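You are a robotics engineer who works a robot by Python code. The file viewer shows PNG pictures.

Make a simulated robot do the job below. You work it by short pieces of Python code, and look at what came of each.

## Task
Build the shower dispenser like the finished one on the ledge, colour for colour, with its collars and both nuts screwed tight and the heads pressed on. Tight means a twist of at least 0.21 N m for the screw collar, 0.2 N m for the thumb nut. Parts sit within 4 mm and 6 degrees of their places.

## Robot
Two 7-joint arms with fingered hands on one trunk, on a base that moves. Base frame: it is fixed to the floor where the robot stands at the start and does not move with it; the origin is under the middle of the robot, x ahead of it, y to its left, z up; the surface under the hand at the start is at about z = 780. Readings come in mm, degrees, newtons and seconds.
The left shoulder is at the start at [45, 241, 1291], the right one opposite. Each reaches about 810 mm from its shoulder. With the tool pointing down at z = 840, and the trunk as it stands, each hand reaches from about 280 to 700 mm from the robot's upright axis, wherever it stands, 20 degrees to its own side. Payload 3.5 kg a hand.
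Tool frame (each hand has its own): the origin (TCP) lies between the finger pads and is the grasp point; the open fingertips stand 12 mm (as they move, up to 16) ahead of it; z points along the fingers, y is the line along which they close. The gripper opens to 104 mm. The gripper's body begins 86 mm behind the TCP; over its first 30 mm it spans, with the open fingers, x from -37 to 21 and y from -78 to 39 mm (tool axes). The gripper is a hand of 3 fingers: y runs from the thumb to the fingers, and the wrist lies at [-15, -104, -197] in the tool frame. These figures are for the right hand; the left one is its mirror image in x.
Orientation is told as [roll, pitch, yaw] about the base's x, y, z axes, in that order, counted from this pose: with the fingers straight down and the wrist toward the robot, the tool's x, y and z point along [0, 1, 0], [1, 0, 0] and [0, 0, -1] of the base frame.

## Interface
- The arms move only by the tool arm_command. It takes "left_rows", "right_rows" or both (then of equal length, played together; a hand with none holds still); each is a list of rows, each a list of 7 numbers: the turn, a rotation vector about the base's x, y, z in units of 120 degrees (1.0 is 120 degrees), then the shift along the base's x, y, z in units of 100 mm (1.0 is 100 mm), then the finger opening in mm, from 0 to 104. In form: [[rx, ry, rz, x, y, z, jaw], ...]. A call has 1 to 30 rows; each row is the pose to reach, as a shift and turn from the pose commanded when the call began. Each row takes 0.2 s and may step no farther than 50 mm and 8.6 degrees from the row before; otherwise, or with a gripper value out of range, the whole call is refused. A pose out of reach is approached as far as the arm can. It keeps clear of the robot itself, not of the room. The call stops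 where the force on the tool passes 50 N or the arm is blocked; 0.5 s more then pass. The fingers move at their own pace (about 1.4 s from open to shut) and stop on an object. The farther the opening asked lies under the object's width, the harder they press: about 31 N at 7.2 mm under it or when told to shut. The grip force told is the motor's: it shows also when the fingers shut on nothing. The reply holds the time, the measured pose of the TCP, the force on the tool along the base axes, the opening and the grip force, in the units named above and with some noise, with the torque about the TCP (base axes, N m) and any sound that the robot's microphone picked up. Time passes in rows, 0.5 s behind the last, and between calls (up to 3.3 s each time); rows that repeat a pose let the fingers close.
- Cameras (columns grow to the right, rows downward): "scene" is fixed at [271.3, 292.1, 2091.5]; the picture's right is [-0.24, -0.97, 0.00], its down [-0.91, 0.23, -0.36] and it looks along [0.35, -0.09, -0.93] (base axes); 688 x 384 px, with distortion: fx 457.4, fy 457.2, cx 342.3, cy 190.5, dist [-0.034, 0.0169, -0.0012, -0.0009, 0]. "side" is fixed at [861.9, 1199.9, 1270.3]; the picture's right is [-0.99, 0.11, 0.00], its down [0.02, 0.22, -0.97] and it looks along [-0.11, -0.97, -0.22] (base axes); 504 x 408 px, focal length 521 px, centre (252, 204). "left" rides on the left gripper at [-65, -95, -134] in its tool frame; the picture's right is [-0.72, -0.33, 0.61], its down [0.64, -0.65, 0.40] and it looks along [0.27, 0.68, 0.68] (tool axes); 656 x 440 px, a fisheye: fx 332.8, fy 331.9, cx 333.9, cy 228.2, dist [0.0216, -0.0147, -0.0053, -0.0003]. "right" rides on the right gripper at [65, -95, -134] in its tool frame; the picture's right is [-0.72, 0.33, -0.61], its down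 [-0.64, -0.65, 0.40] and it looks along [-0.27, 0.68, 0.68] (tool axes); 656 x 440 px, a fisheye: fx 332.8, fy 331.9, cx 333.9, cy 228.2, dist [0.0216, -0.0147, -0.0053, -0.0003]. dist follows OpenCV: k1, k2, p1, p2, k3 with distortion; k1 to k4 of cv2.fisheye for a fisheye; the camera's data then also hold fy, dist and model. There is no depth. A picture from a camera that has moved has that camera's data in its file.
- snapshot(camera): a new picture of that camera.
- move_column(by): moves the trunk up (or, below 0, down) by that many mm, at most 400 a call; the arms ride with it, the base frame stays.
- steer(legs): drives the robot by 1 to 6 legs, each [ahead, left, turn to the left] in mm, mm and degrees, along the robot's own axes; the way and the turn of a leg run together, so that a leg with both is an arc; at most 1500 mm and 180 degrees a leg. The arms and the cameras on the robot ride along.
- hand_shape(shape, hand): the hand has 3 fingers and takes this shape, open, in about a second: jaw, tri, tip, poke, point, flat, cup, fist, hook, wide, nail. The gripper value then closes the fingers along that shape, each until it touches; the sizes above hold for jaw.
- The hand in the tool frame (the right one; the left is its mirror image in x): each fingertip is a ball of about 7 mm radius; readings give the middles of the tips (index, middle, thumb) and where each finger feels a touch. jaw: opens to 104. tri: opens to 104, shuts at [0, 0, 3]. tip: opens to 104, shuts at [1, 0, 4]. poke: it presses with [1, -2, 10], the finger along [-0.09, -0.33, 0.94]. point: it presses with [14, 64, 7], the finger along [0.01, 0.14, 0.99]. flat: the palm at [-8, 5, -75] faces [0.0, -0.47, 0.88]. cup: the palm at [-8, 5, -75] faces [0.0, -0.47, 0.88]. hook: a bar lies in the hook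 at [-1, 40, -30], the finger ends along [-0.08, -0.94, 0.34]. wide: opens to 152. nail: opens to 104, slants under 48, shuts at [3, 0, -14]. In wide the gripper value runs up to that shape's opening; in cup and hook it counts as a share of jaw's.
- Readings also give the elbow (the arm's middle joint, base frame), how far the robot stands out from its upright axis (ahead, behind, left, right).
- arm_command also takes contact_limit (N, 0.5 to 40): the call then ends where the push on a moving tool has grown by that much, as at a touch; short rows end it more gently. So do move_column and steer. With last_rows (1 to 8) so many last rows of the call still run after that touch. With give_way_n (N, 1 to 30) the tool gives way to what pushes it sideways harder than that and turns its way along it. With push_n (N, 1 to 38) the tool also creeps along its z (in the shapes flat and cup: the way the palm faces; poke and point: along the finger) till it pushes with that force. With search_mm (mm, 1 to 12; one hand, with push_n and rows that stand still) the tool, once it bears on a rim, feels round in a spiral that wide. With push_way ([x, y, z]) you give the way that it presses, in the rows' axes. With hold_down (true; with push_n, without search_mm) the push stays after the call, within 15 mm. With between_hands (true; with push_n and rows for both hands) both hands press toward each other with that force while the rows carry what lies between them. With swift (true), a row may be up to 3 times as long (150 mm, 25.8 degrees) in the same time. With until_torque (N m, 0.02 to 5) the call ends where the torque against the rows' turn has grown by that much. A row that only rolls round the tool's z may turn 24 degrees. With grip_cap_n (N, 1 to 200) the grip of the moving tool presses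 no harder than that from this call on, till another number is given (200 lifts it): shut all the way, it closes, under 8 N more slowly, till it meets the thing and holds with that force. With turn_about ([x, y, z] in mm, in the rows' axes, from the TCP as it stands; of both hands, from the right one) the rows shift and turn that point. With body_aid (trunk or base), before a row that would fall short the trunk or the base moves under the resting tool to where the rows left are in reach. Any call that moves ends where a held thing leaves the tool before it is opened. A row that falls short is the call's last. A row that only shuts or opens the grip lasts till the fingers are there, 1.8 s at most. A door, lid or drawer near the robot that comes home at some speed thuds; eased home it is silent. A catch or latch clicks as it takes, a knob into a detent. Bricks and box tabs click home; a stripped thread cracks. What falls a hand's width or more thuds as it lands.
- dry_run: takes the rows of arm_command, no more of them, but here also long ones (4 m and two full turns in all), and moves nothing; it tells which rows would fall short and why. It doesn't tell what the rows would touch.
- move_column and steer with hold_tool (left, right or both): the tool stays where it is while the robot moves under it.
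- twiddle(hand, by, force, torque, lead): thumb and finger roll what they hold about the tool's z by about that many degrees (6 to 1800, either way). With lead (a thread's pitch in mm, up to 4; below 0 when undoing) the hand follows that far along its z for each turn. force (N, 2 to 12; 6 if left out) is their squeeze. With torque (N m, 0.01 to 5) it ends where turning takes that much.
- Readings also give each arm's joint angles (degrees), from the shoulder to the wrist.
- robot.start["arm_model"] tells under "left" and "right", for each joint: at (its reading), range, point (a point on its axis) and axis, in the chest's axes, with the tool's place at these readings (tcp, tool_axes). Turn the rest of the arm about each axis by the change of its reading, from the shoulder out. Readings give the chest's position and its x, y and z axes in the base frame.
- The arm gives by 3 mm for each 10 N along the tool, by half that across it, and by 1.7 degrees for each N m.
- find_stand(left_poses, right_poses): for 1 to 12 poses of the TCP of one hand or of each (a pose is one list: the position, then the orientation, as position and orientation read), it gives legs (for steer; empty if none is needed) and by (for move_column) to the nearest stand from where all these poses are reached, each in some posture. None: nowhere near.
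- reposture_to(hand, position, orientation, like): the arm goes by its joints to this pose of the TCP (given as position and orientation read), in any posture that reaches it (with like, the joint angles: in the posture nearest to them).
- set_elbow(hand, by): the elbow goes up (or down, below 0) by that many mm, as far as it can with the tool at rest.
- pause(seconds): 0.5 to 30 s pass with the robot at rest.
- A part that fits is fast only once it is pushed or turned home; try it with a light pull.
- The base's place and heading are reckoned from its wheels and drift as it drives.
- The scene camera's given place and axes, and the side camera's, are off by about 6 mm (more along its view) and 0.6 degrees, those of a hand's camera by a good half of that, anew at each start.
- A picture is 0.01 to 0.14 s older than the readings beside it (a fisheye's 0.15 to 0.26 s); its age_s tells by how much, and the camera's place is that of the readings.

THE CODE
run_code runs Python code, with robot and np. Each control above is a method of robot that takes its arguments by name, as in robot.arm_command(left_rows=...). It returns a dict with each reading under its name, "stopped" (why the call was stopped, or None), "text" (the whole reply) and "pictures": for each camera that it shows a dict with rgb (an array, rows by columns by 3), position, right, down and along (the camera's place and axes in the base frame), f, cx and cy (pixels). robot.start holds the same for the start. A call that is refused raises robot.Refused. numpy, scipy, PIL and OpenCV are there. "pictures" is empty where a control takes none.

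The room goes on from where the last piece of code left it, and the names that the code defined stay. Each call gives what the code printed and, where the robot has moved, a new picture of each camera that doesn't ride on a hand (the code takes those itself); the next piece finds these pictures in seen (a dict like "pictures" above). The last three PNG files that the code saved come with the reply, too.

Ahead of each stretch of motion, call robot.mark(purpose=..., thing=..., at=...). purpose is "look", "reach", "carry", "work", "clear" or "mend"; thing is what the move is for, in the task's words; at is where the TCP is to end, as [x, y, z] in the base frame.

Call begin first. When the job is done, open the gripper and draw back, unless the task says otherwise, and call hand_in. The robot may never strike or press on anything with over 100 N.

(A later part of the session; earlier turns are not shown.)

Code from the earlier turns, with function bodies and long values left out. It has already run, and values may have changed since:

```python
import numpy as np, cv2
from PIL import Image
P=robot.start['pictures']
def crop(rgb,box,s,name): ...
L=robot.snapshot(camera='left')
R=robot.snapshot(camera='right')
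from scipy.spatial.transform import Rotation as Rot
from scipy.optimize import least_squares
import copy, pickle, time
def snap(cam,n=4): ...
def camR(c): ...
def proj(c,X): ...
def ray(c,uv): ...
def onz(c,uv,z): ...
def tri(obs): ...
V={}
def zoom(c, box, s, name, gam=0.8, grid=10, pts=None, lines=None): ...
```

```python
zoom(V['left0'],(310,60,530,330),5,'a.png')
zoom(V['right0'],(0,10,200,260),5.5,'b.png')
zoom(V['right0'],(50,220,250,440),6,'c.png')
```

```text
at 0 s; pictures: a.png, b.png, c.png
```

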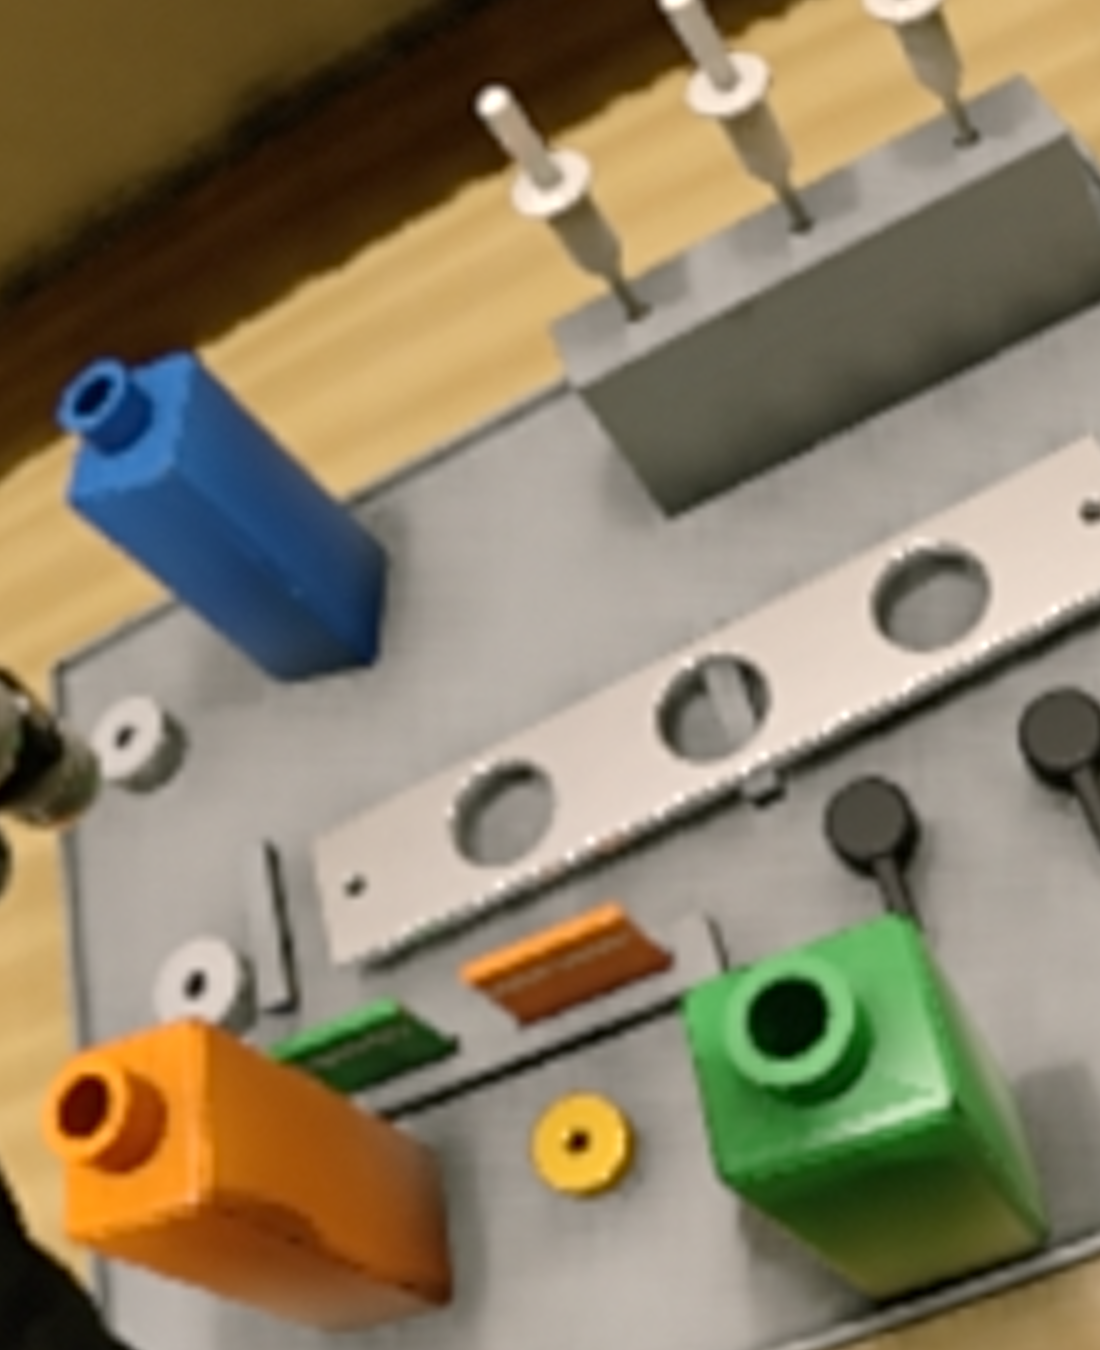

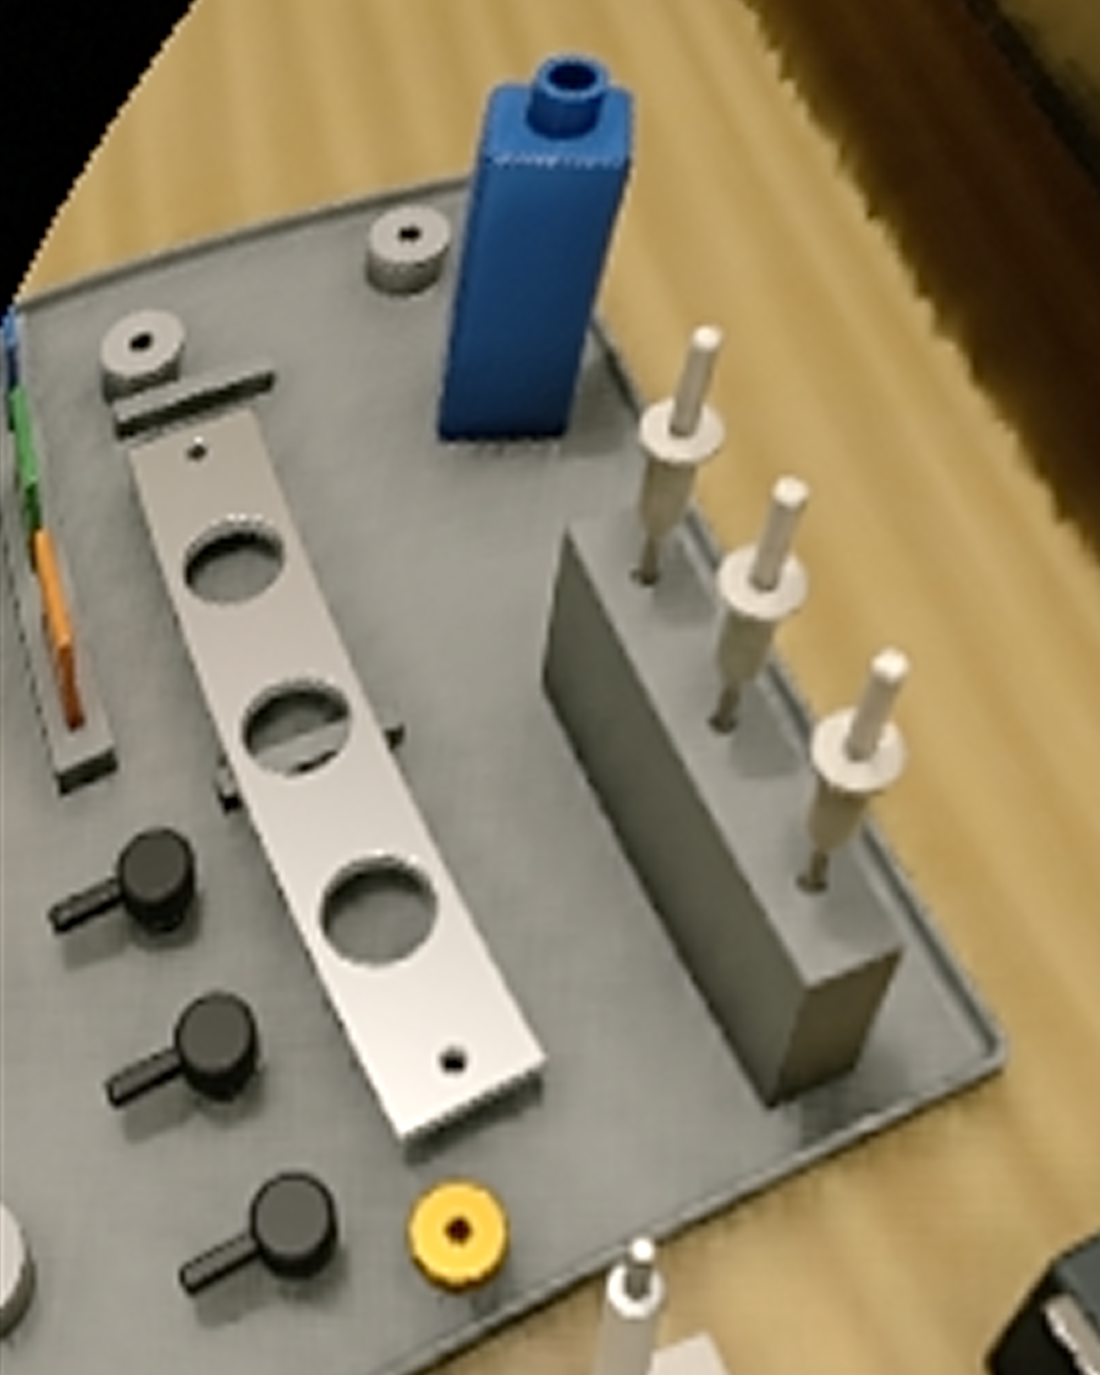

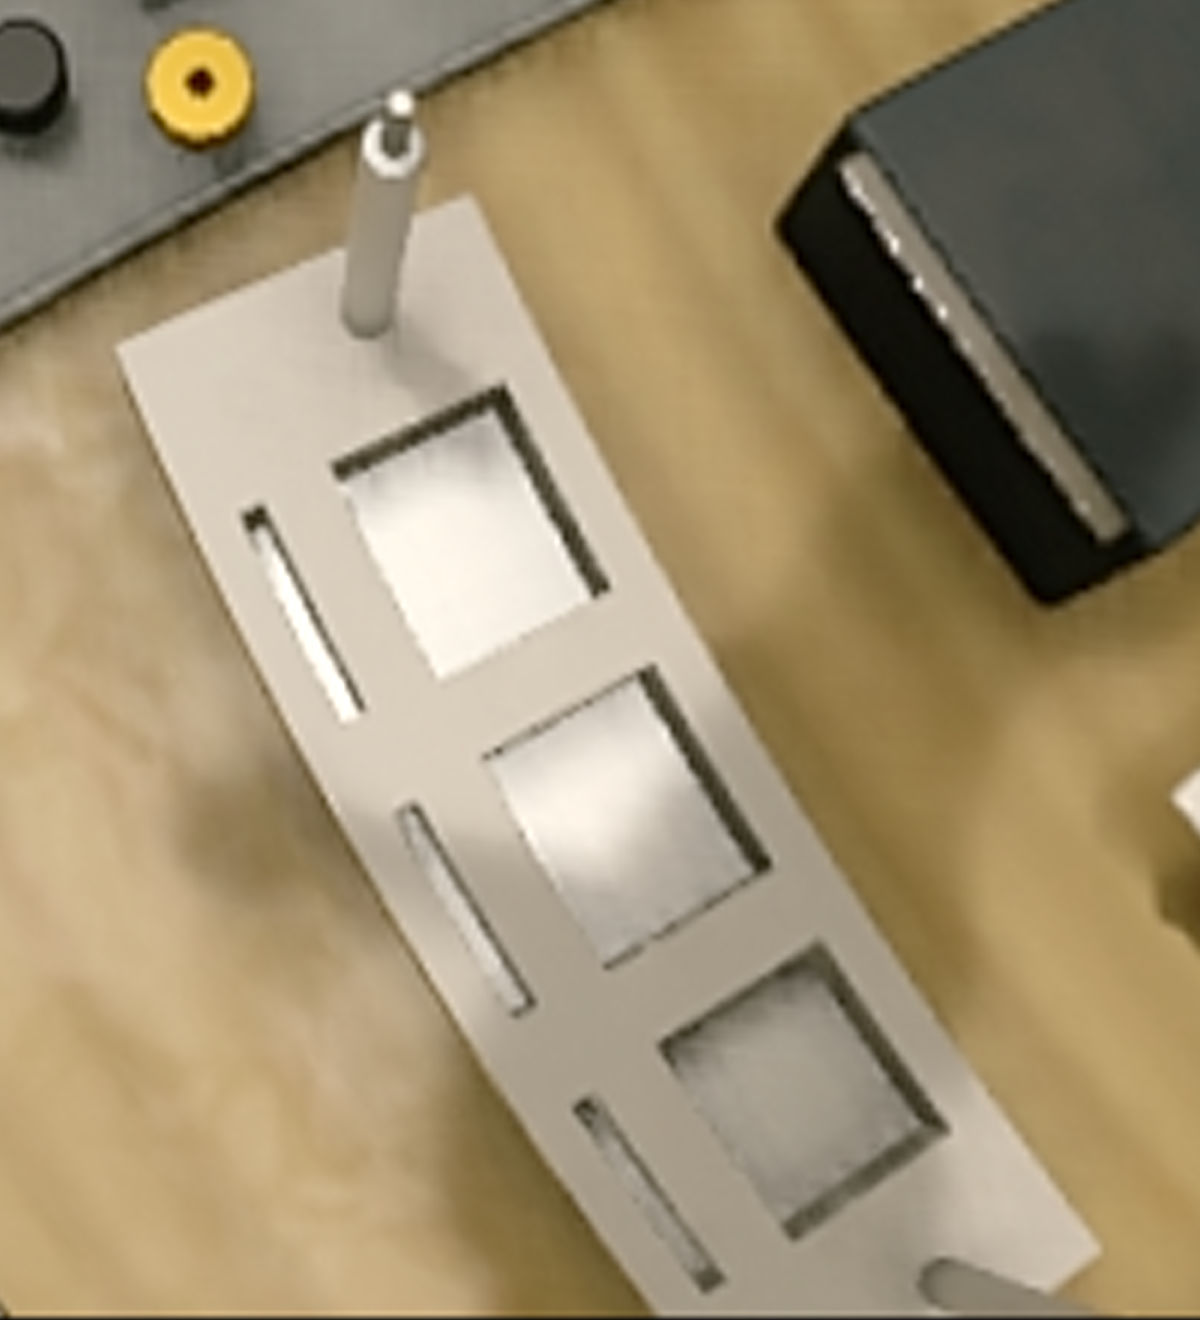

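```python
zoom(V['side0'],(220,240,400,360),8,'a.png')
zoom(V['side0'],(260,190,380,290),11,'b.png')
zoom(V['side0'],(0,45,130,135),11,'c.png')
```

```text
at 0 s; pictures: a.png, b.png, c.png
```

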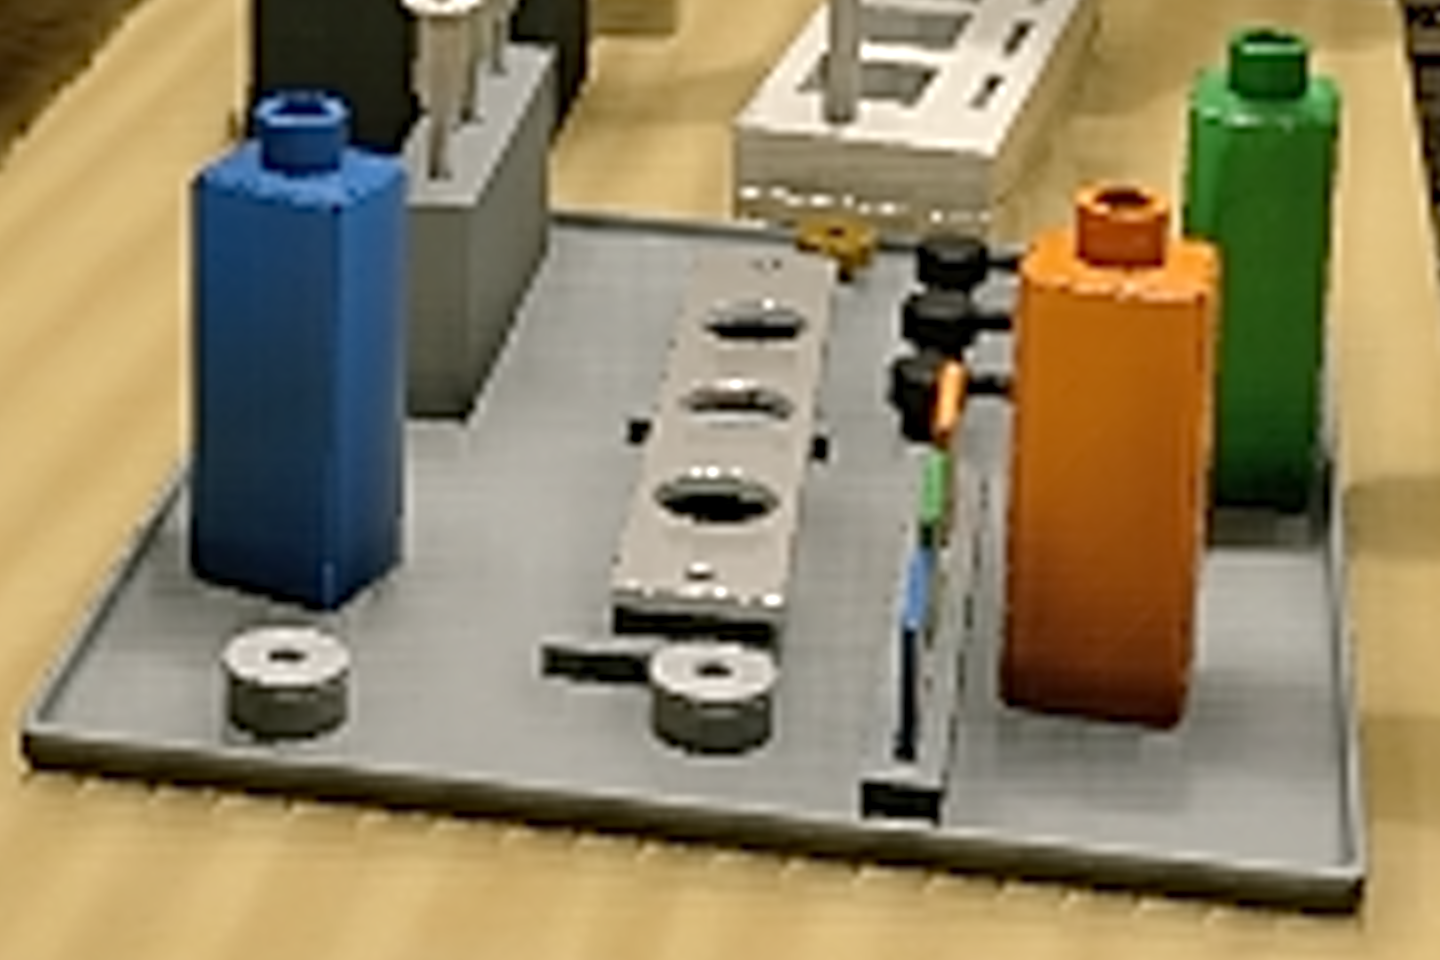

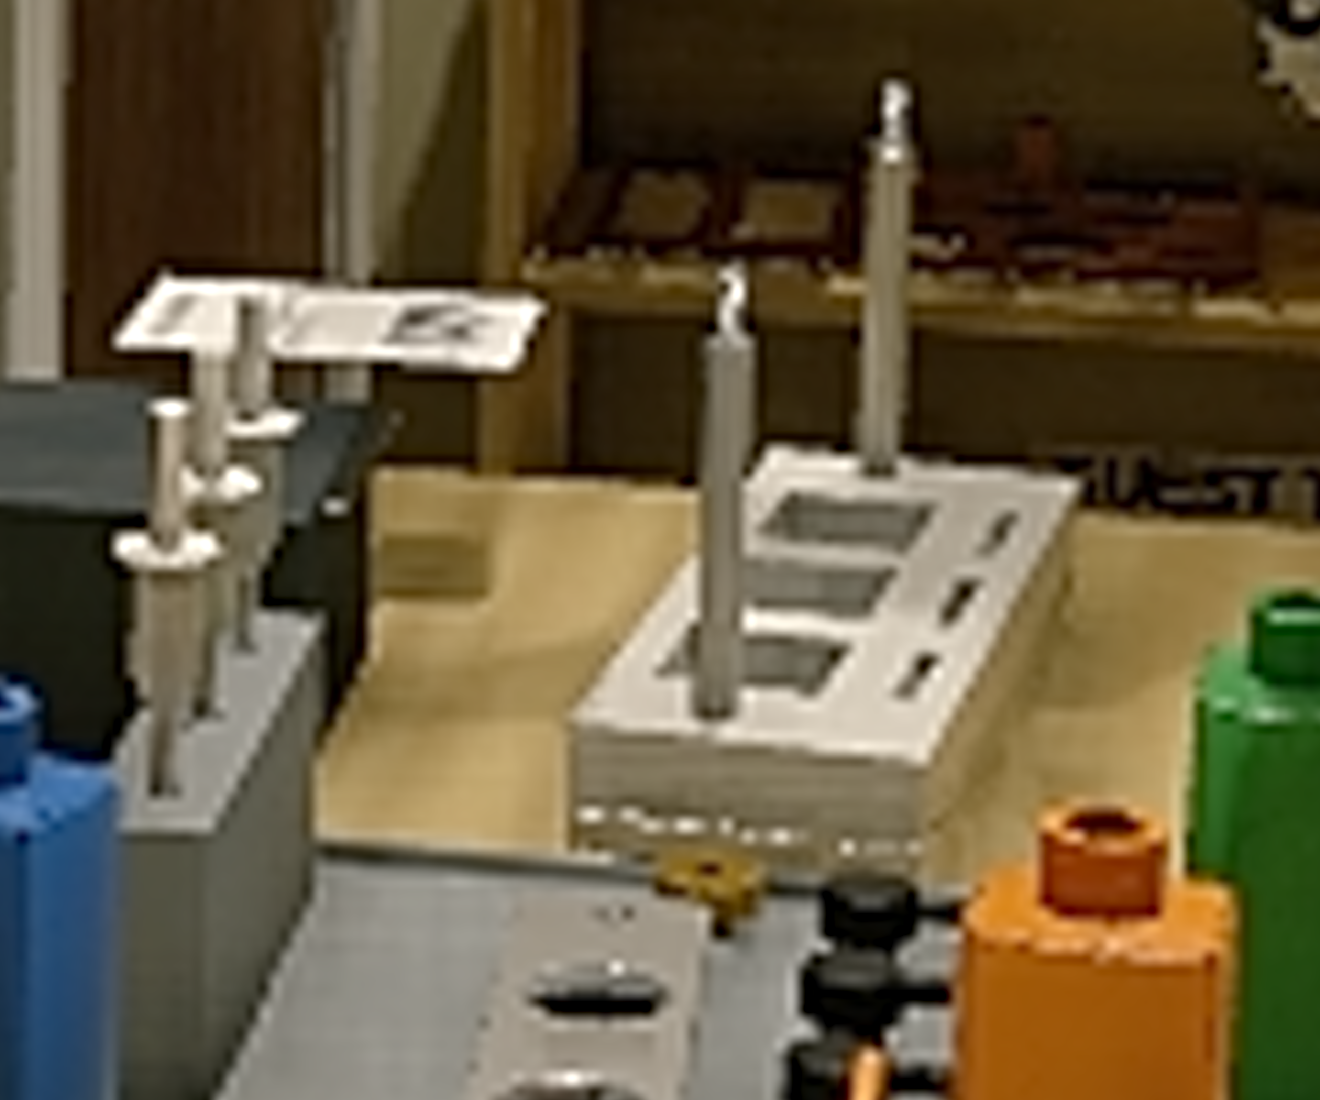

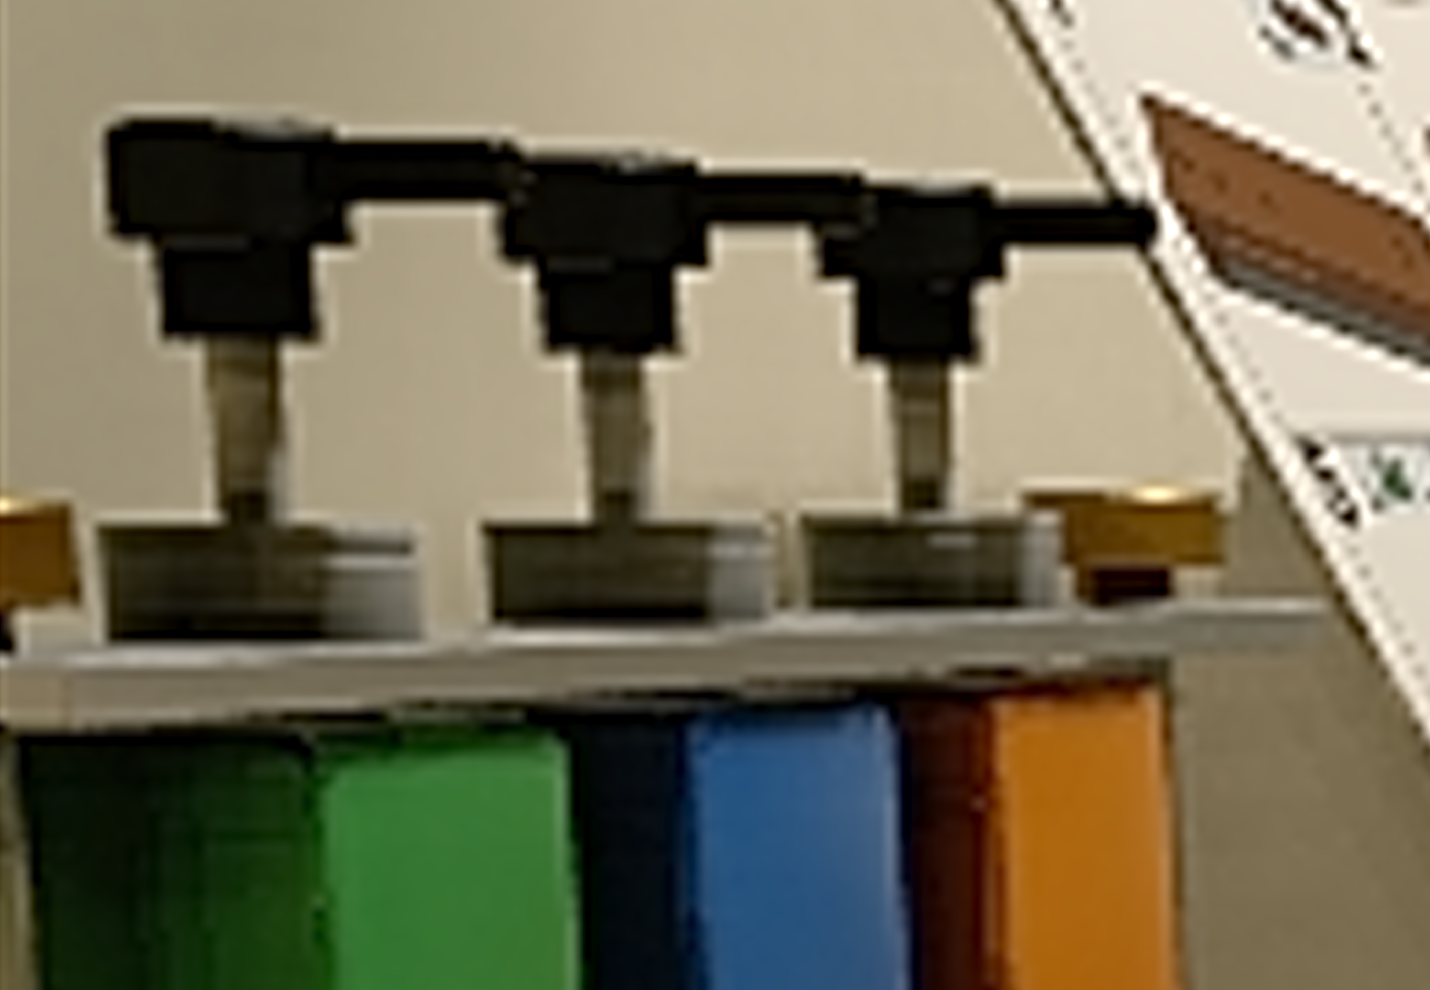

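```python
OBS=[]
def add(view,org,s,d):
    for k,v in d.items(): OBS.append((view,k,np.array(org)+np.array(v)/s))
add('scene0',(300,155),8,dict(plL=(397,545),plR=(1048,575),ph1=(535,551),ph2=(722,560),ph3=(910,568),pFL=(366,483),pNL=(362,604),pFR=(1083,518),pNR=(1085,637),c1=(212,280),c2=(232,558),c3=(1001,966),n1=(516,829),n2=(1162,636),blue=(440,139),orange=(328,749),h1=(799,709),h2=(952,722),h3=(1105,733),pt1=(868,181),pt2=(1027,192),pt3=(1187,207),pf1=(855,217),pf2=(1012,230),pf3=(1170,241),rh1=(836,271),rh2=(985,281),rh3=(1136,291),rNLt=(757,306),rNLb=(742,364),rNRt=(1207,340),rNRb=(1170,396)))
add('scene0',(450,195),10,dict(bFL=(165,262),bNL=(135,560),bFR=(1099,433),bNR=(1088,737),sL=(322,268),sR=(1228,435),poL=(307,287),poR=(1197,453),p1FL=(305,329),p1FR=(476,359),p1NR=(467,506),p2FL=(539,371),p2FR=(712,403),p2NR=(704,550),p3FL=(777,415),p3FR=(951,446),p3NR=(945,595),p3NL=(770,562)))
add('left0',(310,60),5,dict(plL=(354,886),ph1=(502,813),ph2=(713,707),ph3=(930,596),pFL=(314,842),pNL=(335,963),c1=(124,738),c2=(196,985),n1=(577,1140),blue=(94,398),orange=(84,1104),green=(787,1019),h1=(868,820),pt1=(492,98),pf1=(549,183),pf2=(727,85),rh1=(638,313),rh2=(801,226),rh3=(966,138),rNLt=(579,390),rNLb=(669,519),rNRt=(1066,134)))
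add('left0',(500,20),5,dict(plR=(142,711),pNR=(221,757),pFR=(139,635),n2=(308,701),h3=(305,839),h2=(113,931),c3=(321,1211),bFL=(409,470),bNL=(554,733),sL=(479,193),poL=(488,258),p1FL=(554,456),p1FR=(691,404),p1NR=(769,521),p1NL=(632,574),p2FL=(741,385),rNRb=(170,494)))
add('right0',(0,10),5.5,dict(plL=(197,451),plR=(453,1060),ph1=(234,561),ph2=(296,726),ph3=(379,910),pNL=(128,450),pFL=(251,409),pFR=(547,1057),pNR=(402,1138),c1=(409,234),c2=(141,342),n2=(458,1229),blue=(571,75),h1=(156,864),h2=(217,1034),h3=(294,1215),pt1=(706,337),pt2=(791,491),pt3=(890,663),pf1=(681,431),pf2=(762,583),pf3=(858,749),rh1=(645,576),rh2=(723,723),rh3=(812,882),rNLt=(568,529),rNLb=(542,682),rNRt=(807,986),rNRb=(771,1108),sL=(641,1250),poL=(634,1293)))
add('right0',(50,220),6,dict(bFL=(470,194),bNL=(116,349),bFR=(1102,1250),p1FL=(503,381),p1NL=(330,466),p1FR=(611,590),p1NR=(442,680),p2FL=(653,663),p2FR=(773,866),p2NR=(608,970),p3FL=(822,940),p3NL=(657,1045),p3FR=(951,1131),p3NR=(792,1242)))
add('side0',(220,240),8,dict(c1=(286,655),c2=(714,670),blue=(301,106),orange=(1123,198),green=(1269,40),plL=(700,573),plR=(766,264),ph1=(717,494),ph2=(738,398),ph3=(756,318),pNL=(785,597),pFL=(613,588),n2=(836,236),rNLt=(468,207),rNLb=(466,420),bFL=(735,127),bNL=(995,155)))
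add('side0',(260,190),11,dict(sL=(733,268),sR=(896,85),poL=(729,340),poR=(890,152),bNR=(1082,481),bFR=(768,447),pt1=(170,407),pf1=(166,548),pf3=(259,423),rh1=(162,793)))
CAL={k:np.zeros(6) for k in ['scene','side','left','right']}
def corr(c,p=None):
    p=CAL[c['name']] if p is None else p
    R0=camR(c); d=dict(c); d['position']=c['position']+R0.T@p[:3]
    Rn=Rot.from_rotvec(np.radians(p[3:6])).as_matrix()@R0
    d['right'],d['down'],d['along']=Rn; return d
SAMEZ=[['bFL','bNL','bFR','bNR','p1FL','p1FR','p1NR','p1NL','p2FL','p2FR','p2NR','p3FL','p3FR','p3NR','p3NL'],['c1','c2','c3'],['n1','n2'],['h1','h2','h3'],['blue','orange','green'],['rh1','rh2','rh3','rNLt','rNRt'],['rNLb','rNRb'],['sL','sR'],['poL','poR']]
SAMEXY=[['rNLt','rNLb'],['rNRt','rNRb'],['sL','poL'],['sR','poR']]
def BA(extra=None,verbose=True):
    global PT
    names=sorted({k for _,k,_ in OBS}); names=[n for n in names if sum(k==n for _,k,_ in OBS)>=2]
    X0=np.array([tri([(corr(V[v]),uv) for v,k,uv in OBS if k==n])[0] for n in names]); ix={n:i for i,n in enumerate(names)}
    cams=list(CAL); views=sorted({v for v,_,_ in OBS})
    by={v:([ix[k] for vv,k,_ in OBS if vv==v and k in ix],np.array([uv for vv,k,uv in OBS if vv==v and k in ix])) for v in views}
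    def res(x,split=False):
        C=x[:24].reshape(4,6); X=x[24:].reshape(-1,3); r=[]; D={}
        for v in views:
            c=corr(V[v],C[cams.index(V[v]['name'])]); e=proj(c,X[by[v][0]])-by[v][1]; D[v]=e; r.append(e.ravel()/0.35)
        for i,k in enumerate(cams):
            s=(5,.5) if k in('scene','side') else (2.5,.3)
            r.append(C[i,:3]/s[0]); r.append(C[i,3:]/s[1])
        for g in SAMEZ:
            z=X[[ix[n] for n in g if n in ix],2]; r.append((z-z.mean())/.15)
        for a,b in SAMEXY: r.append((X[ix[a],:2]-X[ix[b],:2])/.15)
        if extra: r.append(extra({n:X[ix[n]] for n in names}))
        return D if split else np.concatenate(r)
    s=least_squares(res,np.r_[np.concatenate([CAL[k] for k in cams]),X0.ravel()],loss='soft_l1',f_scale=2)
    for i,k in enumerate(cams): CAL[k]=s.x[6*i:6*i+6]
    PT={n:s.x[24:].reshape(-1,3)[ix[n]] for n in names}
    if verbose:
        for v,e in res(s.x,True).items(): print(v,'rms',np.sqrt((e**2).mean(0)),'mean',e.mean(0),'worst',names[by[v][0][np.argmax(np.abs(e).max(1))]],np.abs(e).max().round(2))
        print(CAL)
BA()
for n,p in PT.items(): print(n,p)
```

```text
left0 rms [0.22 0.18] mean [0. 0.] worst rNRt 0.57
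right0 rms [0.15 0.18] mean [-0. -0.] worst rNRb 0.59
scene0 rms [0.23 0.15] mean [-0. -0.] worst rNRb 0.66
side0 rms [0.2  0.23] mean [-0. -0.] worst pf3 0.68
{'scene': array([ 2.49, -4.01,  5.47,  0.75,  0.15,  0.03]), 'side': array([-2.27,  2.99, -2.38, -0.24,  0.2 ,  0.51]), 'left': array([1.82, 0.95, 0.46, 0.26, 0.19, 0.09]), 'right': array([ 1.1 , -1.18, -3.58,  0.09,  0.1 , -0.37])}
bFL [ 551.26 -149.61  813.88]
bFR [ 436.81 -394.03  813.89]
bNL [ 470.05 -111.75  813.85]
bNR [ 355.31 -356.07  813.87]
blue [737.11 139.66 918.76]
c1 [749.32 222.6  799.74]
c2 [642.14 240.13 799.74]
c3 [431.57  12.21 799.74]
green [453.57  97.99 918.72]
h1 [536.94  55.89 804.5 ]
h2 [519.23   3.69 804.49]
h3 [501.87 -48.37 804.5 ]
n1 [520.94 164.98 798.36]
n2 [531.98 -80.75 798.36]
orange [538.48 228.64 918.75]
p1FL [ 522.58 -181.98  813.88]
p1FR [ 501.45 -227.35  813.86]
p1NL [ 482.84 -164.21  813.9 ]
p1NR [ 462.35 -209.08  813.84]
p2FL [ 493.74 -243.95  813.88]
p2FR [ 472.66 -288.71  813.87]
p2NR [ 432.86 -270.63  813.87]
p3FL [ 464.93 -305.86  813.87]
p3FR [ 443.65 -350.89  813.87]
p3NL [ 425.14 -287.29  813.87]
p3NR [ 403.68 -332.1   813.87]
pFL [657.79 184.84 797.53]
pFR [582.09 -64.74 800.09]
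pNL [614.28 197.85 799.55]
pNR [538.22 -52.49 798.62]
pf1 [679.1    6.86 908.97]
pf2 [661.56 -44.47 908.77]
pf3 [643.41 -95.76 909.95]
ph1 [617.73 131.55 799.57]
ph2 [597.25  66.05 800.69]
ph3 [577.73   1.16 800.67]
plL [632.85 180.57 798.92]
plR [563.12 -47.16 800.71]
poL [ 514.14 -149.64  911.42]
poR [ 413.18 -365.04  911.4 ]
pt1 [678.78   6.49 941.33]
pt2 [661.89 -44.68 940.53]
pt3 [643.96 -95.68 941.22]
rNLb [673.25  35.42 784.69]
rNLt [673.24  35.41 852.38]
rNRb [ 622.19 -114.9   784.68]
rNRt [ 622.17 -114.85  852.4 ]
rh1 [679.41   6.92 852.47]
rh2 [662.45 -44.22 852.44]
rh3 [645.31 -95.68 852.46]
sL [ 514.17 -149.59  930.31]
sR [ 413.18 -365.03  930.3 ]
at 0 s; pictures: none, as the robot has not moved
```

```python
def C(v): return corr(V[v])
def Z(v,org,s,pts,z): return onz(C(v),np.array(org)+np.array(pts,float)/s,z)
def sides(Q):
    for i in range(len(Q)):
        d=Q[(i+1)%len(Q)]-Q[i]; print('   ',Q[i],'len %.1f ang %.1f'%(np.hypot(*d[:2]),np.degrees(np.arctan2(d[1],d[0]))))
print('blue');sides(Z('scene0',(300,155),8,[(418,84),(518,122),(468,224),(364,184)],904))
print('orange');sides(Z('scene0',(300,155),8,[(282,684),(404,700),(386,841),(259,821)],904))
print('green');sides(Z('left0',(310,60),5,[(683,990),(905,908),(958,1100),(722,1185)],904))
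for s in [[(241,514),(264,503),(366,713),(343,724)],[(396,812),(417,801),(537,1008),(514,1020)],[(571,1105),(593,1093),(726,1280),(704,1294)]]:
    print('slot');sides(Z('right0',(50,220),6,s,813.9))
print('table',onz(C('scene0'),[(105,275),(586,314),(570,123),(148,106)],781.5))
print('tray',Z('scene0',(300,155),8,[(135,140),(1218,215),(1208,1080),(42,990)],790))
# ledge front edge: plane through the scene camera cut by rays of the side camera
c=C('scene0'); d=ray(c,[(85,83),(637,122)]); n=np.cross(d[0],d[1])
for v,uv in [('side0',(5,265)),('side0',(180,178)),('side0',(268,139)),('right0',(300,10)),('right0',(400,150))]:
    cc=C(v); r=ray(cc,uv)[0]; t=((c['position']-cc['position'])@n)/(r@n); print('ledge',cc['position']+t*r)
def T(*o): 
    X,e=tri([(C(v),np.array(org)+np.array(p,float)/s) for v,org,s,p in o]); print(X,e); return X
print('orange label top L,R')
T(('scene0',(300,155),8,(499,696)),('left0',(310,60),5,(464,972)),('right0',(0,10),5.5,(42,535)),('side0',(220,240),8,(946,402)))
T(('left0',(310,60),5,(618,908)),('right0',(0,10),5.5,(65,645)),('side0',(220,240),8,(955,364)))
print('green label R');T(('scene0',(300,155),8,(443,688)),('left0',(310,60),5,(394,1003)),('side0',(220,240),8,(937,455)))
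print('blue label');T(('scene0',(300,155),8,(138,668)),('side0',(220,240),8,(911,622)));T(('scene0',(300,155),8,(263,677)),('side0',(220,240),8,(920,553)))
print('nozzle tips')
T(('scene0',(300,155),8,(796,800)),('right0',(0,10),5.5,(55,917)))
T(('scene0',(300,155),8,(950,814)),('right0',(0,10),5.5,(113,1092)),('left0',(500,20),5,(163,1047)))
T(('scene0',(300,155),8,(1104,825)),('right0',(0,10),5.5,(186,1280)),('left0',(500,20),5,(362,955)))
print('pocket floor');T(('left0',(500,20),5,(684,455)),('right0',(50,220),6,(592,590)))
print('robot base',onz(C('scene0'),[(450,348),(485,375)],250))
```

```text
blue
    [765.18 140.39 904.  ] len 37.8 ang -126.5
    [742.66 110.   904.  ] len 42.3 ang 140.9
    [709.83 136.72 904.  ] len 39.0 ang 53.5
    [733.07 168.07 904.  ] len 42.4 ang -40.7
orange
    [566.55 237.99 904.  ] len 40.8 ang -111.7
    [551.47 200.09 904.  ] len 47.6 ang 158.6
    [507.15 217.47 904.  ] len 42.1 ang 66.9
    [523.65 256.18 904.  ] len 46.6 ang -23.0
green
    [478.86 110.93 904.  ] len 44.7 ang -111.4
    [462.6   69.32 904.  ] len 37.7 ang 158.3
    [427.59  83.22 904.  ] len 44.8 ang 70.4
    [442.59 125.4  904.  ] len 39.1 ang -21.8
slot
    [ 461.88 -155.23  813.9 ] len 5.7 ang -25.1
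    [ 467.04 -157.65  813.9 ] len 47.7 ang -115.8
    [ 446.27 -200.58  813.9 ] len 5.6 ang 152.9
    [ 441.27 -198.01  813.9 ] len 47.5 ang 64.3
slot
    [ 433.42 -217.01  813.9 ] len 5.2 ang -26.1
    [ 438.1 -219.3  813.9] len 47.9 ang -115.9
    [ 417.16 -262.37  813.9 ] len 5.7 ang 151.7
    [ 412.14 -259.67  813.9 ] len 47.7 ang 63.5
slot
    [ 403.73 -278.37  813.9 ] len 5.5 ang -28.2
    [ 408.59 -280.97  813.9 ] len 47.1 ang -114.8
    [ 388.83 -323.67  813.9 ] len 5.8 ang 153.4
    [ 383.62 -321.06  813.9 ] len 47.2 ang 64.8
table [[ 656.59  899.26  781.5 ]
 [ 220.21 -396.94  781.5 ]
 [ 789.71 -597.85  781.5 ]
 [1184.67  722.9   781.5 ]]
tray [[ 815.97  237.24  790.  ]
 [ 685.72 -156.3   790.  ]
 [ 376.64  -48.47  790.  ]
 [ 507.15  341.72  790.  ]]
ledge [1049.61  703.31 1098.88]
ledge [ 895.12  258.99 1105.68]
ledge [ 619.86 -576.58 1094.6 ]
ledge [ 759.9  -125.34 1114.02]
ledge [ 707.9  -311.31 1097.09]
orange label top L,R
[560.88 159.47 834.38] [array([ 1. , -0.2]), array([-0.4, -0.2]), array([-0.4, -1.2]), array([0.2, 1. ])]
[547.52 118.35 831.26] [array([0.1, 0.2]), array([ 0.1, -0.1]), array([-0. , -0.1])]
green label R
[569.36 180.2  830.23] [array([0., 0.]), array([-0., -0.]), array([-0.,  0.])]
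blue label
[602.93 282.6  830.65] [array([ 0. , -0.2]), array([0.2, 0.1])]
[589.43 240.53 829.44] [array([ 0. , -0.2]), array([0.3, 0.1])]
nozzle tips
[505.77  66.18 803.34] [array([-0. , -0.1]), array([-0.1,  0.1])]
[488.1   14.2  801.57] [array([-0.1, -0.1]), array([-0.2,  0.3]), array([ 0.1, -0.1])]
[470.58 -37.84 801.26] [array([-0.1, -0. ]), array([-0.1,  0.2]), array([ 0.1, -0.2])]
pocket floor
[ 502.47 -224.49  794.96] [array([-0.3, -0.2]), array([-0.1,  0.3])]
robot base [[ 210.31 -115.32  250.  ]
 [  85.55 -212.67  250.  ]]
at 0 s; pictures: none, as the robot has not moved
```

```python
def pose(x,y,z,yaw): return [float(x),float(y),float(z),0.,0.,float(yaw)]
RP=[pose(749,222,795,20),pose(642,240,795,20),pose(737,140,890,50),pose(737,140,960,50),pose(538,229,890,68),pose(538,229,1040,68),pose(454,98,890,-22),pose(432,12,795,-20),pose(596,261,825,-18),pose(413,-365,930,-25),pose(435,-319,1090,-25),pose(679,7,1020,-10)]
for nm,kw in [('R only',dict(right_poses=RP)),
   ('L only',dict(left_poses=[pose(749,222,795,-20),pose(642,240,795,-20),pose(737,140,890,-130),pose(737,140,960,-130),pose(538,229,890,-112),pose(538,229,1040,-112),pose(454,98,890,-22),pose(432,12,795,-20),pose(596,261,825,-18),pose(413,-365,930,-45),pose(435,-319,1090,-45),pose(435,-319,900,-25)])),
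   ('both',dict(left_poses=[pose(749,222,795,-20),pose(737,140,890,-40),pose(538,229,890,-22),pose(596,261,825,-18),pose(435,-319,900,-115),pose(464,-257,900,-115),pose(396,-301,840,-25)],right_poses=[pose(454,98,890,-22),pose(679,7,930,10),pose(413,-365,930,-25),pose(435,-319,1090,-25),pose(537,56,800,0)]))]:
    r=robot.find_stand(**kw); print(nm,r['text'])
```

```text
R only legs: [[150.0, 225.0, 0.0], [0.0, 0.0, 15.0]]
by: 0.0
L only legs: [[150.0, -75.0, 0.0], [0.0, 0.0, -60.0]]
by: 0.0
both legs: None
by: None
at 0 s; pictures: scene, side
```

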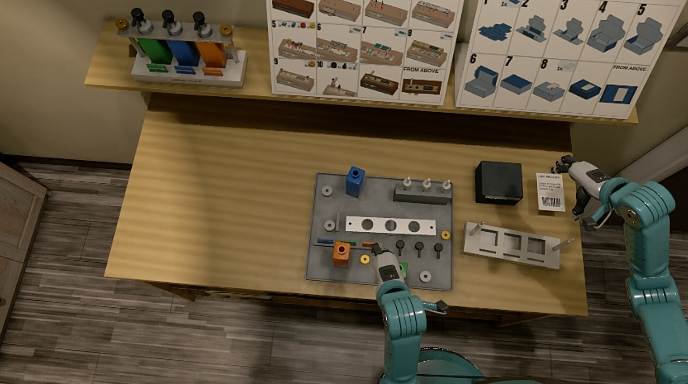

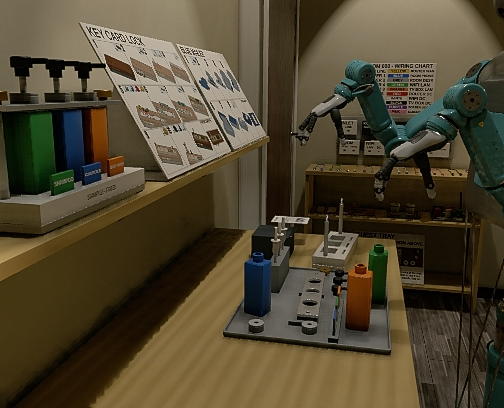

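```python
AM=robot.start['arm_model']
R0=np.array([[0,1,0],[1,0,0],[0,0,-1]],float).T   # columns: tool axes at zero orientation
def Rt(o): return Rot.from_euler('xyz',o,degrees=True).as_matrix()@R0
def rodr(a,t):
    K=np.array([[0,-a[2],a[1]],[a[2],0,-a[0]],[-a[1],a[0],0]]); return np.eye(3)+np.sin(t)*K+(1-np.cos(t))*K@K
def fk(h,q):
    m=AM[h]; Rr=np.eye(3); t=np.zeros(3); pts=[];ax=[]
    for i in range(7):
        a=np.array(m['axis'][i]);a/=np.linalg.norm(a); p=np.array(m['point'][i])
        pts.append(Rr@p+t); ax.append(Rr@a)
        Ri=rodr(a,np.radians(q[i]-m['at'][i])); t=t+Rr@(p-Ri@p); Rr=Rr@Ri
    return Rr@np.array(m['tcp'])+t, Rr@np.array(m['tool_axes']).T, np.array(pts),np.array(ax)
def ik(h,p,Rm,q0,margin=0,it=60):
    rg=np.array(AM[h]['range']); lo=rg[:,0]+margin;hi=rg[:,1]-margin; q=np.clip(np.array(q0,float),lo,hi)
    for k in range(it):
        pp,RR,pts,ax=fk(h,q); e=np.r_[p-pp,200*Rot.from_matrix(Rm@RR.T).as_rotvec()]
        if np.linalg.norm(e)<.2: break
        J=np.vstack([np.cross(ax,pp-pts).T,200*ax.T])*np.pi/180; free=np.ones(7,bool)
        for _ in range(3):
            Jf=J*free; dq=Jf.T@np.linalg.solve(Jf@Jf.T+.05*np.eye(6),e)
            bad=((q<=lo)&(dq<0))|((q>=hi)&(dq>0))
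            if not bad.any(): break
            free&=~bad
        dq*=min(1,20/max(1e-9,np.abs(dq).max())); q=np.clip(q+dq,lo,hi)
    return q,np.linalg.norm(e)
CH0=np.array(robot.start['chest position'])-[1.3,.6,0]; CA0=np.array(robot.start['chest axes']).T
def tochest(ps,stand,dz=0):
    Rz=Rot.from_euler('z',stand[2],degrees=True).as_matrix(); cp=Rz@CH0+[stand[0],stand[1],dz]; ca=Rz@CA0
    return ca.T@(np.array(ps[:3])-cp), ca.T@Rt(ps[3:])
ALLP=dict(c1=pose(749,222,795,20),c2=pose(642,240,795,20),blue=pose(737,140,890,50),blueUp=pose(737,140,960,50),orange=pose(538,229,890,68),orangeUp=pose(538,229,1000,68),green=pose(454,98,890,-22),greenUp=pose(454,98,960,-22),c3=pose(432,12,795,0),lab=pose(596,261,825,-18),nutR=pose(413,-365,930,-25),nutRb=pose(413,-365,930,10),pumpIn=pose(435,-319,1090,-25),pumpIn1=pose(492,-196,1090,-25),pumpUp=pose(679,7,1020,-10),slot3=pose(396,-301,840,-25),head=pose(502,-48,800,-18),headOn=pose(492,-196,990,-25),plate=pose(597,66,797,-17))
def evalstand(stand,dz,margin=4):
    out={}
    for k,ps in ALLP.items():
        p,Rm=tochest(ps,stand,dz); q,e=ik('right',p,Rm,AM['right']['at'],margin); out[k]=(q,e)
    return out
e1=np.array([.948,-.319]);e2=np.array([.319,.948])
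t0=time.time()
for dep in [30,60]:
  for lat in [260,320,380]:
    for hd in [-10,5,20]:
      for dz in [0,-100]:
        s=np.r_[dep*e1+lat*e2,hd]; o=evalstand(s,dz)
        print(dep,lat,hd,dz,s[:2],{k:int(e) for k,(q,e) in o.items() if e>1})
print(time.time()-t0)
```

```text
30 260 -10 0 [111.38 236.91] {'c1': 57, 'blue': 26, 'blueUp': 2}
30 260 -10 -100 [111.38 236.91] {'c1': 18}
30 260 5 0 [111.38 236.91] {'c1': 6, 'greenUp': 1}
30 260 5 -100 [111.38 236.91] {'green': 12, 'greenUp': 25, 'c3': 4}
30 260 20 0 [111.38 236.91] {'greenUp': 40, 'pumpIn1': 4}
30 260 20 -100 [111.38 236.91] {'green': 52, 'greenUp': 67, 'c3': 31, 'headOn': 4}
30 320 -10 0 [130.52 293.79] {'c1': 33, 'blue': 1}
30 320 -10 -100 [130.52 293.79] {'greenUp': 13}
30 320 5 0 [130.52 293.79] {'greenUp': 31}
30 320 5 -100 [130.52 293.79] {'green': 43, 'greenUp': 56, 'c3': 7}
30 320 20 0 [130.52 293.79] {'green': 23, 'greenUp': 71}
30 320 20 -100 [130.52 293.79] {'green': 84, 'greenUp': 99, 'c3': 22}
30 380 -10 0 [149.66 350.67] {'c1': 5, 'greenUp': 10}
30 380 -10 -100 [149.66 350.67] {'green': 22, 'greenUp': 35}
30 380 5 0 [149.66 350.67] {'green': 8, 'greenUp': 55}
30 380 5 -100 [149.66 350.67] {'green': 67, 'greenUp': 79}
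30 380 20 0 [149.66 350.67] {'green': 34, 'greenUp': 94}
30 380 20 -100 [149.66 350.67] {'orangeUp': 9, 'green': 106, 'greenUp': 118, 'c3': 2}
60 260 -10 0 [139.82 227.34] {'c1': 35}
60 260 -10 -100 [139.82 227.34] {'c1': 1}
60 260 5 0 [139.82 227.34] {'greenUp': 12, 'pumpIn1': 7}
60 260 5 -100 [139.82 227.34] {'green': 22, 'greenUp': 36, 'c3': 20, 'headOn': 7}
60 260 20 0 [139.82 227.34] {'green': 6, 'greenUp': 47, 'pumpIn1': 21, 'headOn': 6}
60 260 20 -100 [139.82 227.34] {'green': 59, 'greenUp': 75, 'c3': 42, 'pumpIn1': 7, 'head': 13, 'headOn': 21}
60 320 -10 0 [158.96 284.22] {'c1': 9, 'greenUp': 4}
60 320 -10 -100 [158.96 284.22] {'green': 16, 'greenUp': 29}
60 320 5 0 [158.96 284.22] {'green': 1, 'greenUp': 44}
60 320 5 -100 [158.96 284.22] {'green': 56, 'greenUp': 70, 'c3': 22}
60 320 20 0 [158.96 284.22] {'green': 30, 'greenUp': 78}
60 320 20 -100 [158.96 284.22] {'orangeUp': 11, 'green': 92, 'greenUp': 111, 'c3': 31, 'head': 5}
60 380 -10 0 [178.1 341.1] {'greenUp': 29}
60 380 -10 -100 [178.1 341.1] {'green': 41, 'greenUp': 54}
60 380 5 0 [178.1 341.1] {'green': 21, 'greenUp': 71}
60 380 5 -100 [178.1 341.1] {'green': 84, 'greenUp': 97, 'c3': 10}
60 380 20 0 [178.1 341.1] {'orangeUp': 16, 'green': 41, 'greenUp': 103}
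60 380 20 -100 [178.1 341.1] {'orange': 13, 'orangeUp': 28, 'green': 121, 'greenUp': 138, 'c3': 10}
2.714653968811035
at 0 s; pictures: none, as the robot has not moved
```

```python
ALLP['nutRa']=pose(413,-365,930,-45); ALLP['colA']=pose(492,-196,930,-50); ALLP['nutL']=pose(514,-150,930,-40);ALLP['greenUp']=pose(454,98,930,-22)
for dep in [35,50,65]:
  for lat in [300,325,350,375]:
    for hd in [-18,-12,-6,0]:
        s=np.r_[dep*e1+lat*e2,hd]; o=evalstand(s,0)
        print(dep,lat,hd,s[:2],{k:int(e) for k,(q,e) in o.items() if e>1})
```

```text
35 300 -18 [128.88 273.23] {'c1': 58, 'blue': 36, 'blueUp': 17}
35 300 -12 [128.88 273.23] {'c1': 44, 'blue': 11}
35 300 -6 [128.88 273.23] {'c1': 27}
35 300 0 [128.88 273.23] {'c1': 1}
35 325 -18 [136.85 296.93] {'c1': 47, 'blue': 29, 'blueUp': 7}
35 325 -12 [136.85 296.93] {'c1': 35, 'blue': 3}
35 325 -6 [136.85 296.93] {'c1': 11}
35 325 0 [136.85 296.93] {'greenUp': 7}
35 350 -18 [144.83 320.63] {'c1': 57, 'blue': 24, 'blueUp': 1}
35 350 -12 [144.83 320.63] {'c1': 27}
35 350 -6 [144.83 320.63] {}
35 350 0 [144.83 320.63] {'greenUp': 17}
35 375 -18 [152.81 344.33] {'c1': 37, 'blue': 15}
35 375 -12 [152.81 344.33] {'c1': 12}
35 375 -6 [152.81 344.33] {'greenUp': 8}
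35 375 0 [152.81 344.33] {'greenUp': 25}
50 300 -18 [143.1  268.45] {'c1': 49, 'blue': 26, 'blueUp': 2}
50 300 -12 [143.1  268.45] {'c1': 29}
50 300 -6 [143.1  268.45] {'c1': 25}
50 300 0 [143.1  268.45] {'greenUp': 2}
50 325 -18 [151.07 292.15] {'c1': 38, 'blue': 14}
50 325 -12 [151.07 292.15] {'c1': 27}
50 325 -6 [151.07 292.15] {}
50 325 0 [151.07 292.15] {'greenUp': 14}
50 350 -18 [159.05 315.85] {'c1': 27, 'blue': 6}
50 350 -12 [159.05 315.85] {'c1': 12}
50 350 -6 [159.05 315.85] {'greenUp': 8}
50 350 0 [159.05 315.85] {'greenUp': 24}
50 375 -18 [167.03 339.55] {'c1': 28, 'blue': 1}
50 375 -12 [167.03 339.55] {}
50 375 -6 [167.03 339.55] {'greenUp': 17}
50 375 0 [167.03 339.55] {'green': 5, 'greenUp': 33}
65 300 -18 [157.32 263.66] {'c1': 40, 'blue': 11}
65 300 -12 [157.32 263.66] {'c1': 20}
65 300 -6 [157.32 263.66] {'c1': 1}
65 300 0 [157.32 263.66] {'greenUp': 8}
65 325 -18 [165.29 287.36] {'c1': 28, 'blue': 1}
65 325 -12 [165.29 287.36] {'c1': 18}
65 325 -6 [165.29 287.36] {'greenUp': 5}
65 325 0 [165.29 287.36] {'greenUp': 20}
65 350 -18 [173.27 311.06] {'c1': 18}
65 350 -12 [173.27 311.06] {}
65 350 -6 [173.27 311.06] {'greenUp': 16}
65 350 0 [173.27 311.06] {'green': 4, 'greenUp': 31}
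65 375 -18 [181.25 334.76] {'c1': 24}
65 375 -12 [181.25 334.76] {'greenUp': 9}
65 375 -6 [181.25 334.76] {'greenUp': 25}
65 375 0 [181.25 334.76] {'green': 12, 'greenUp': 41}
at 0 s; pictures: none, as the robot has not moved
```

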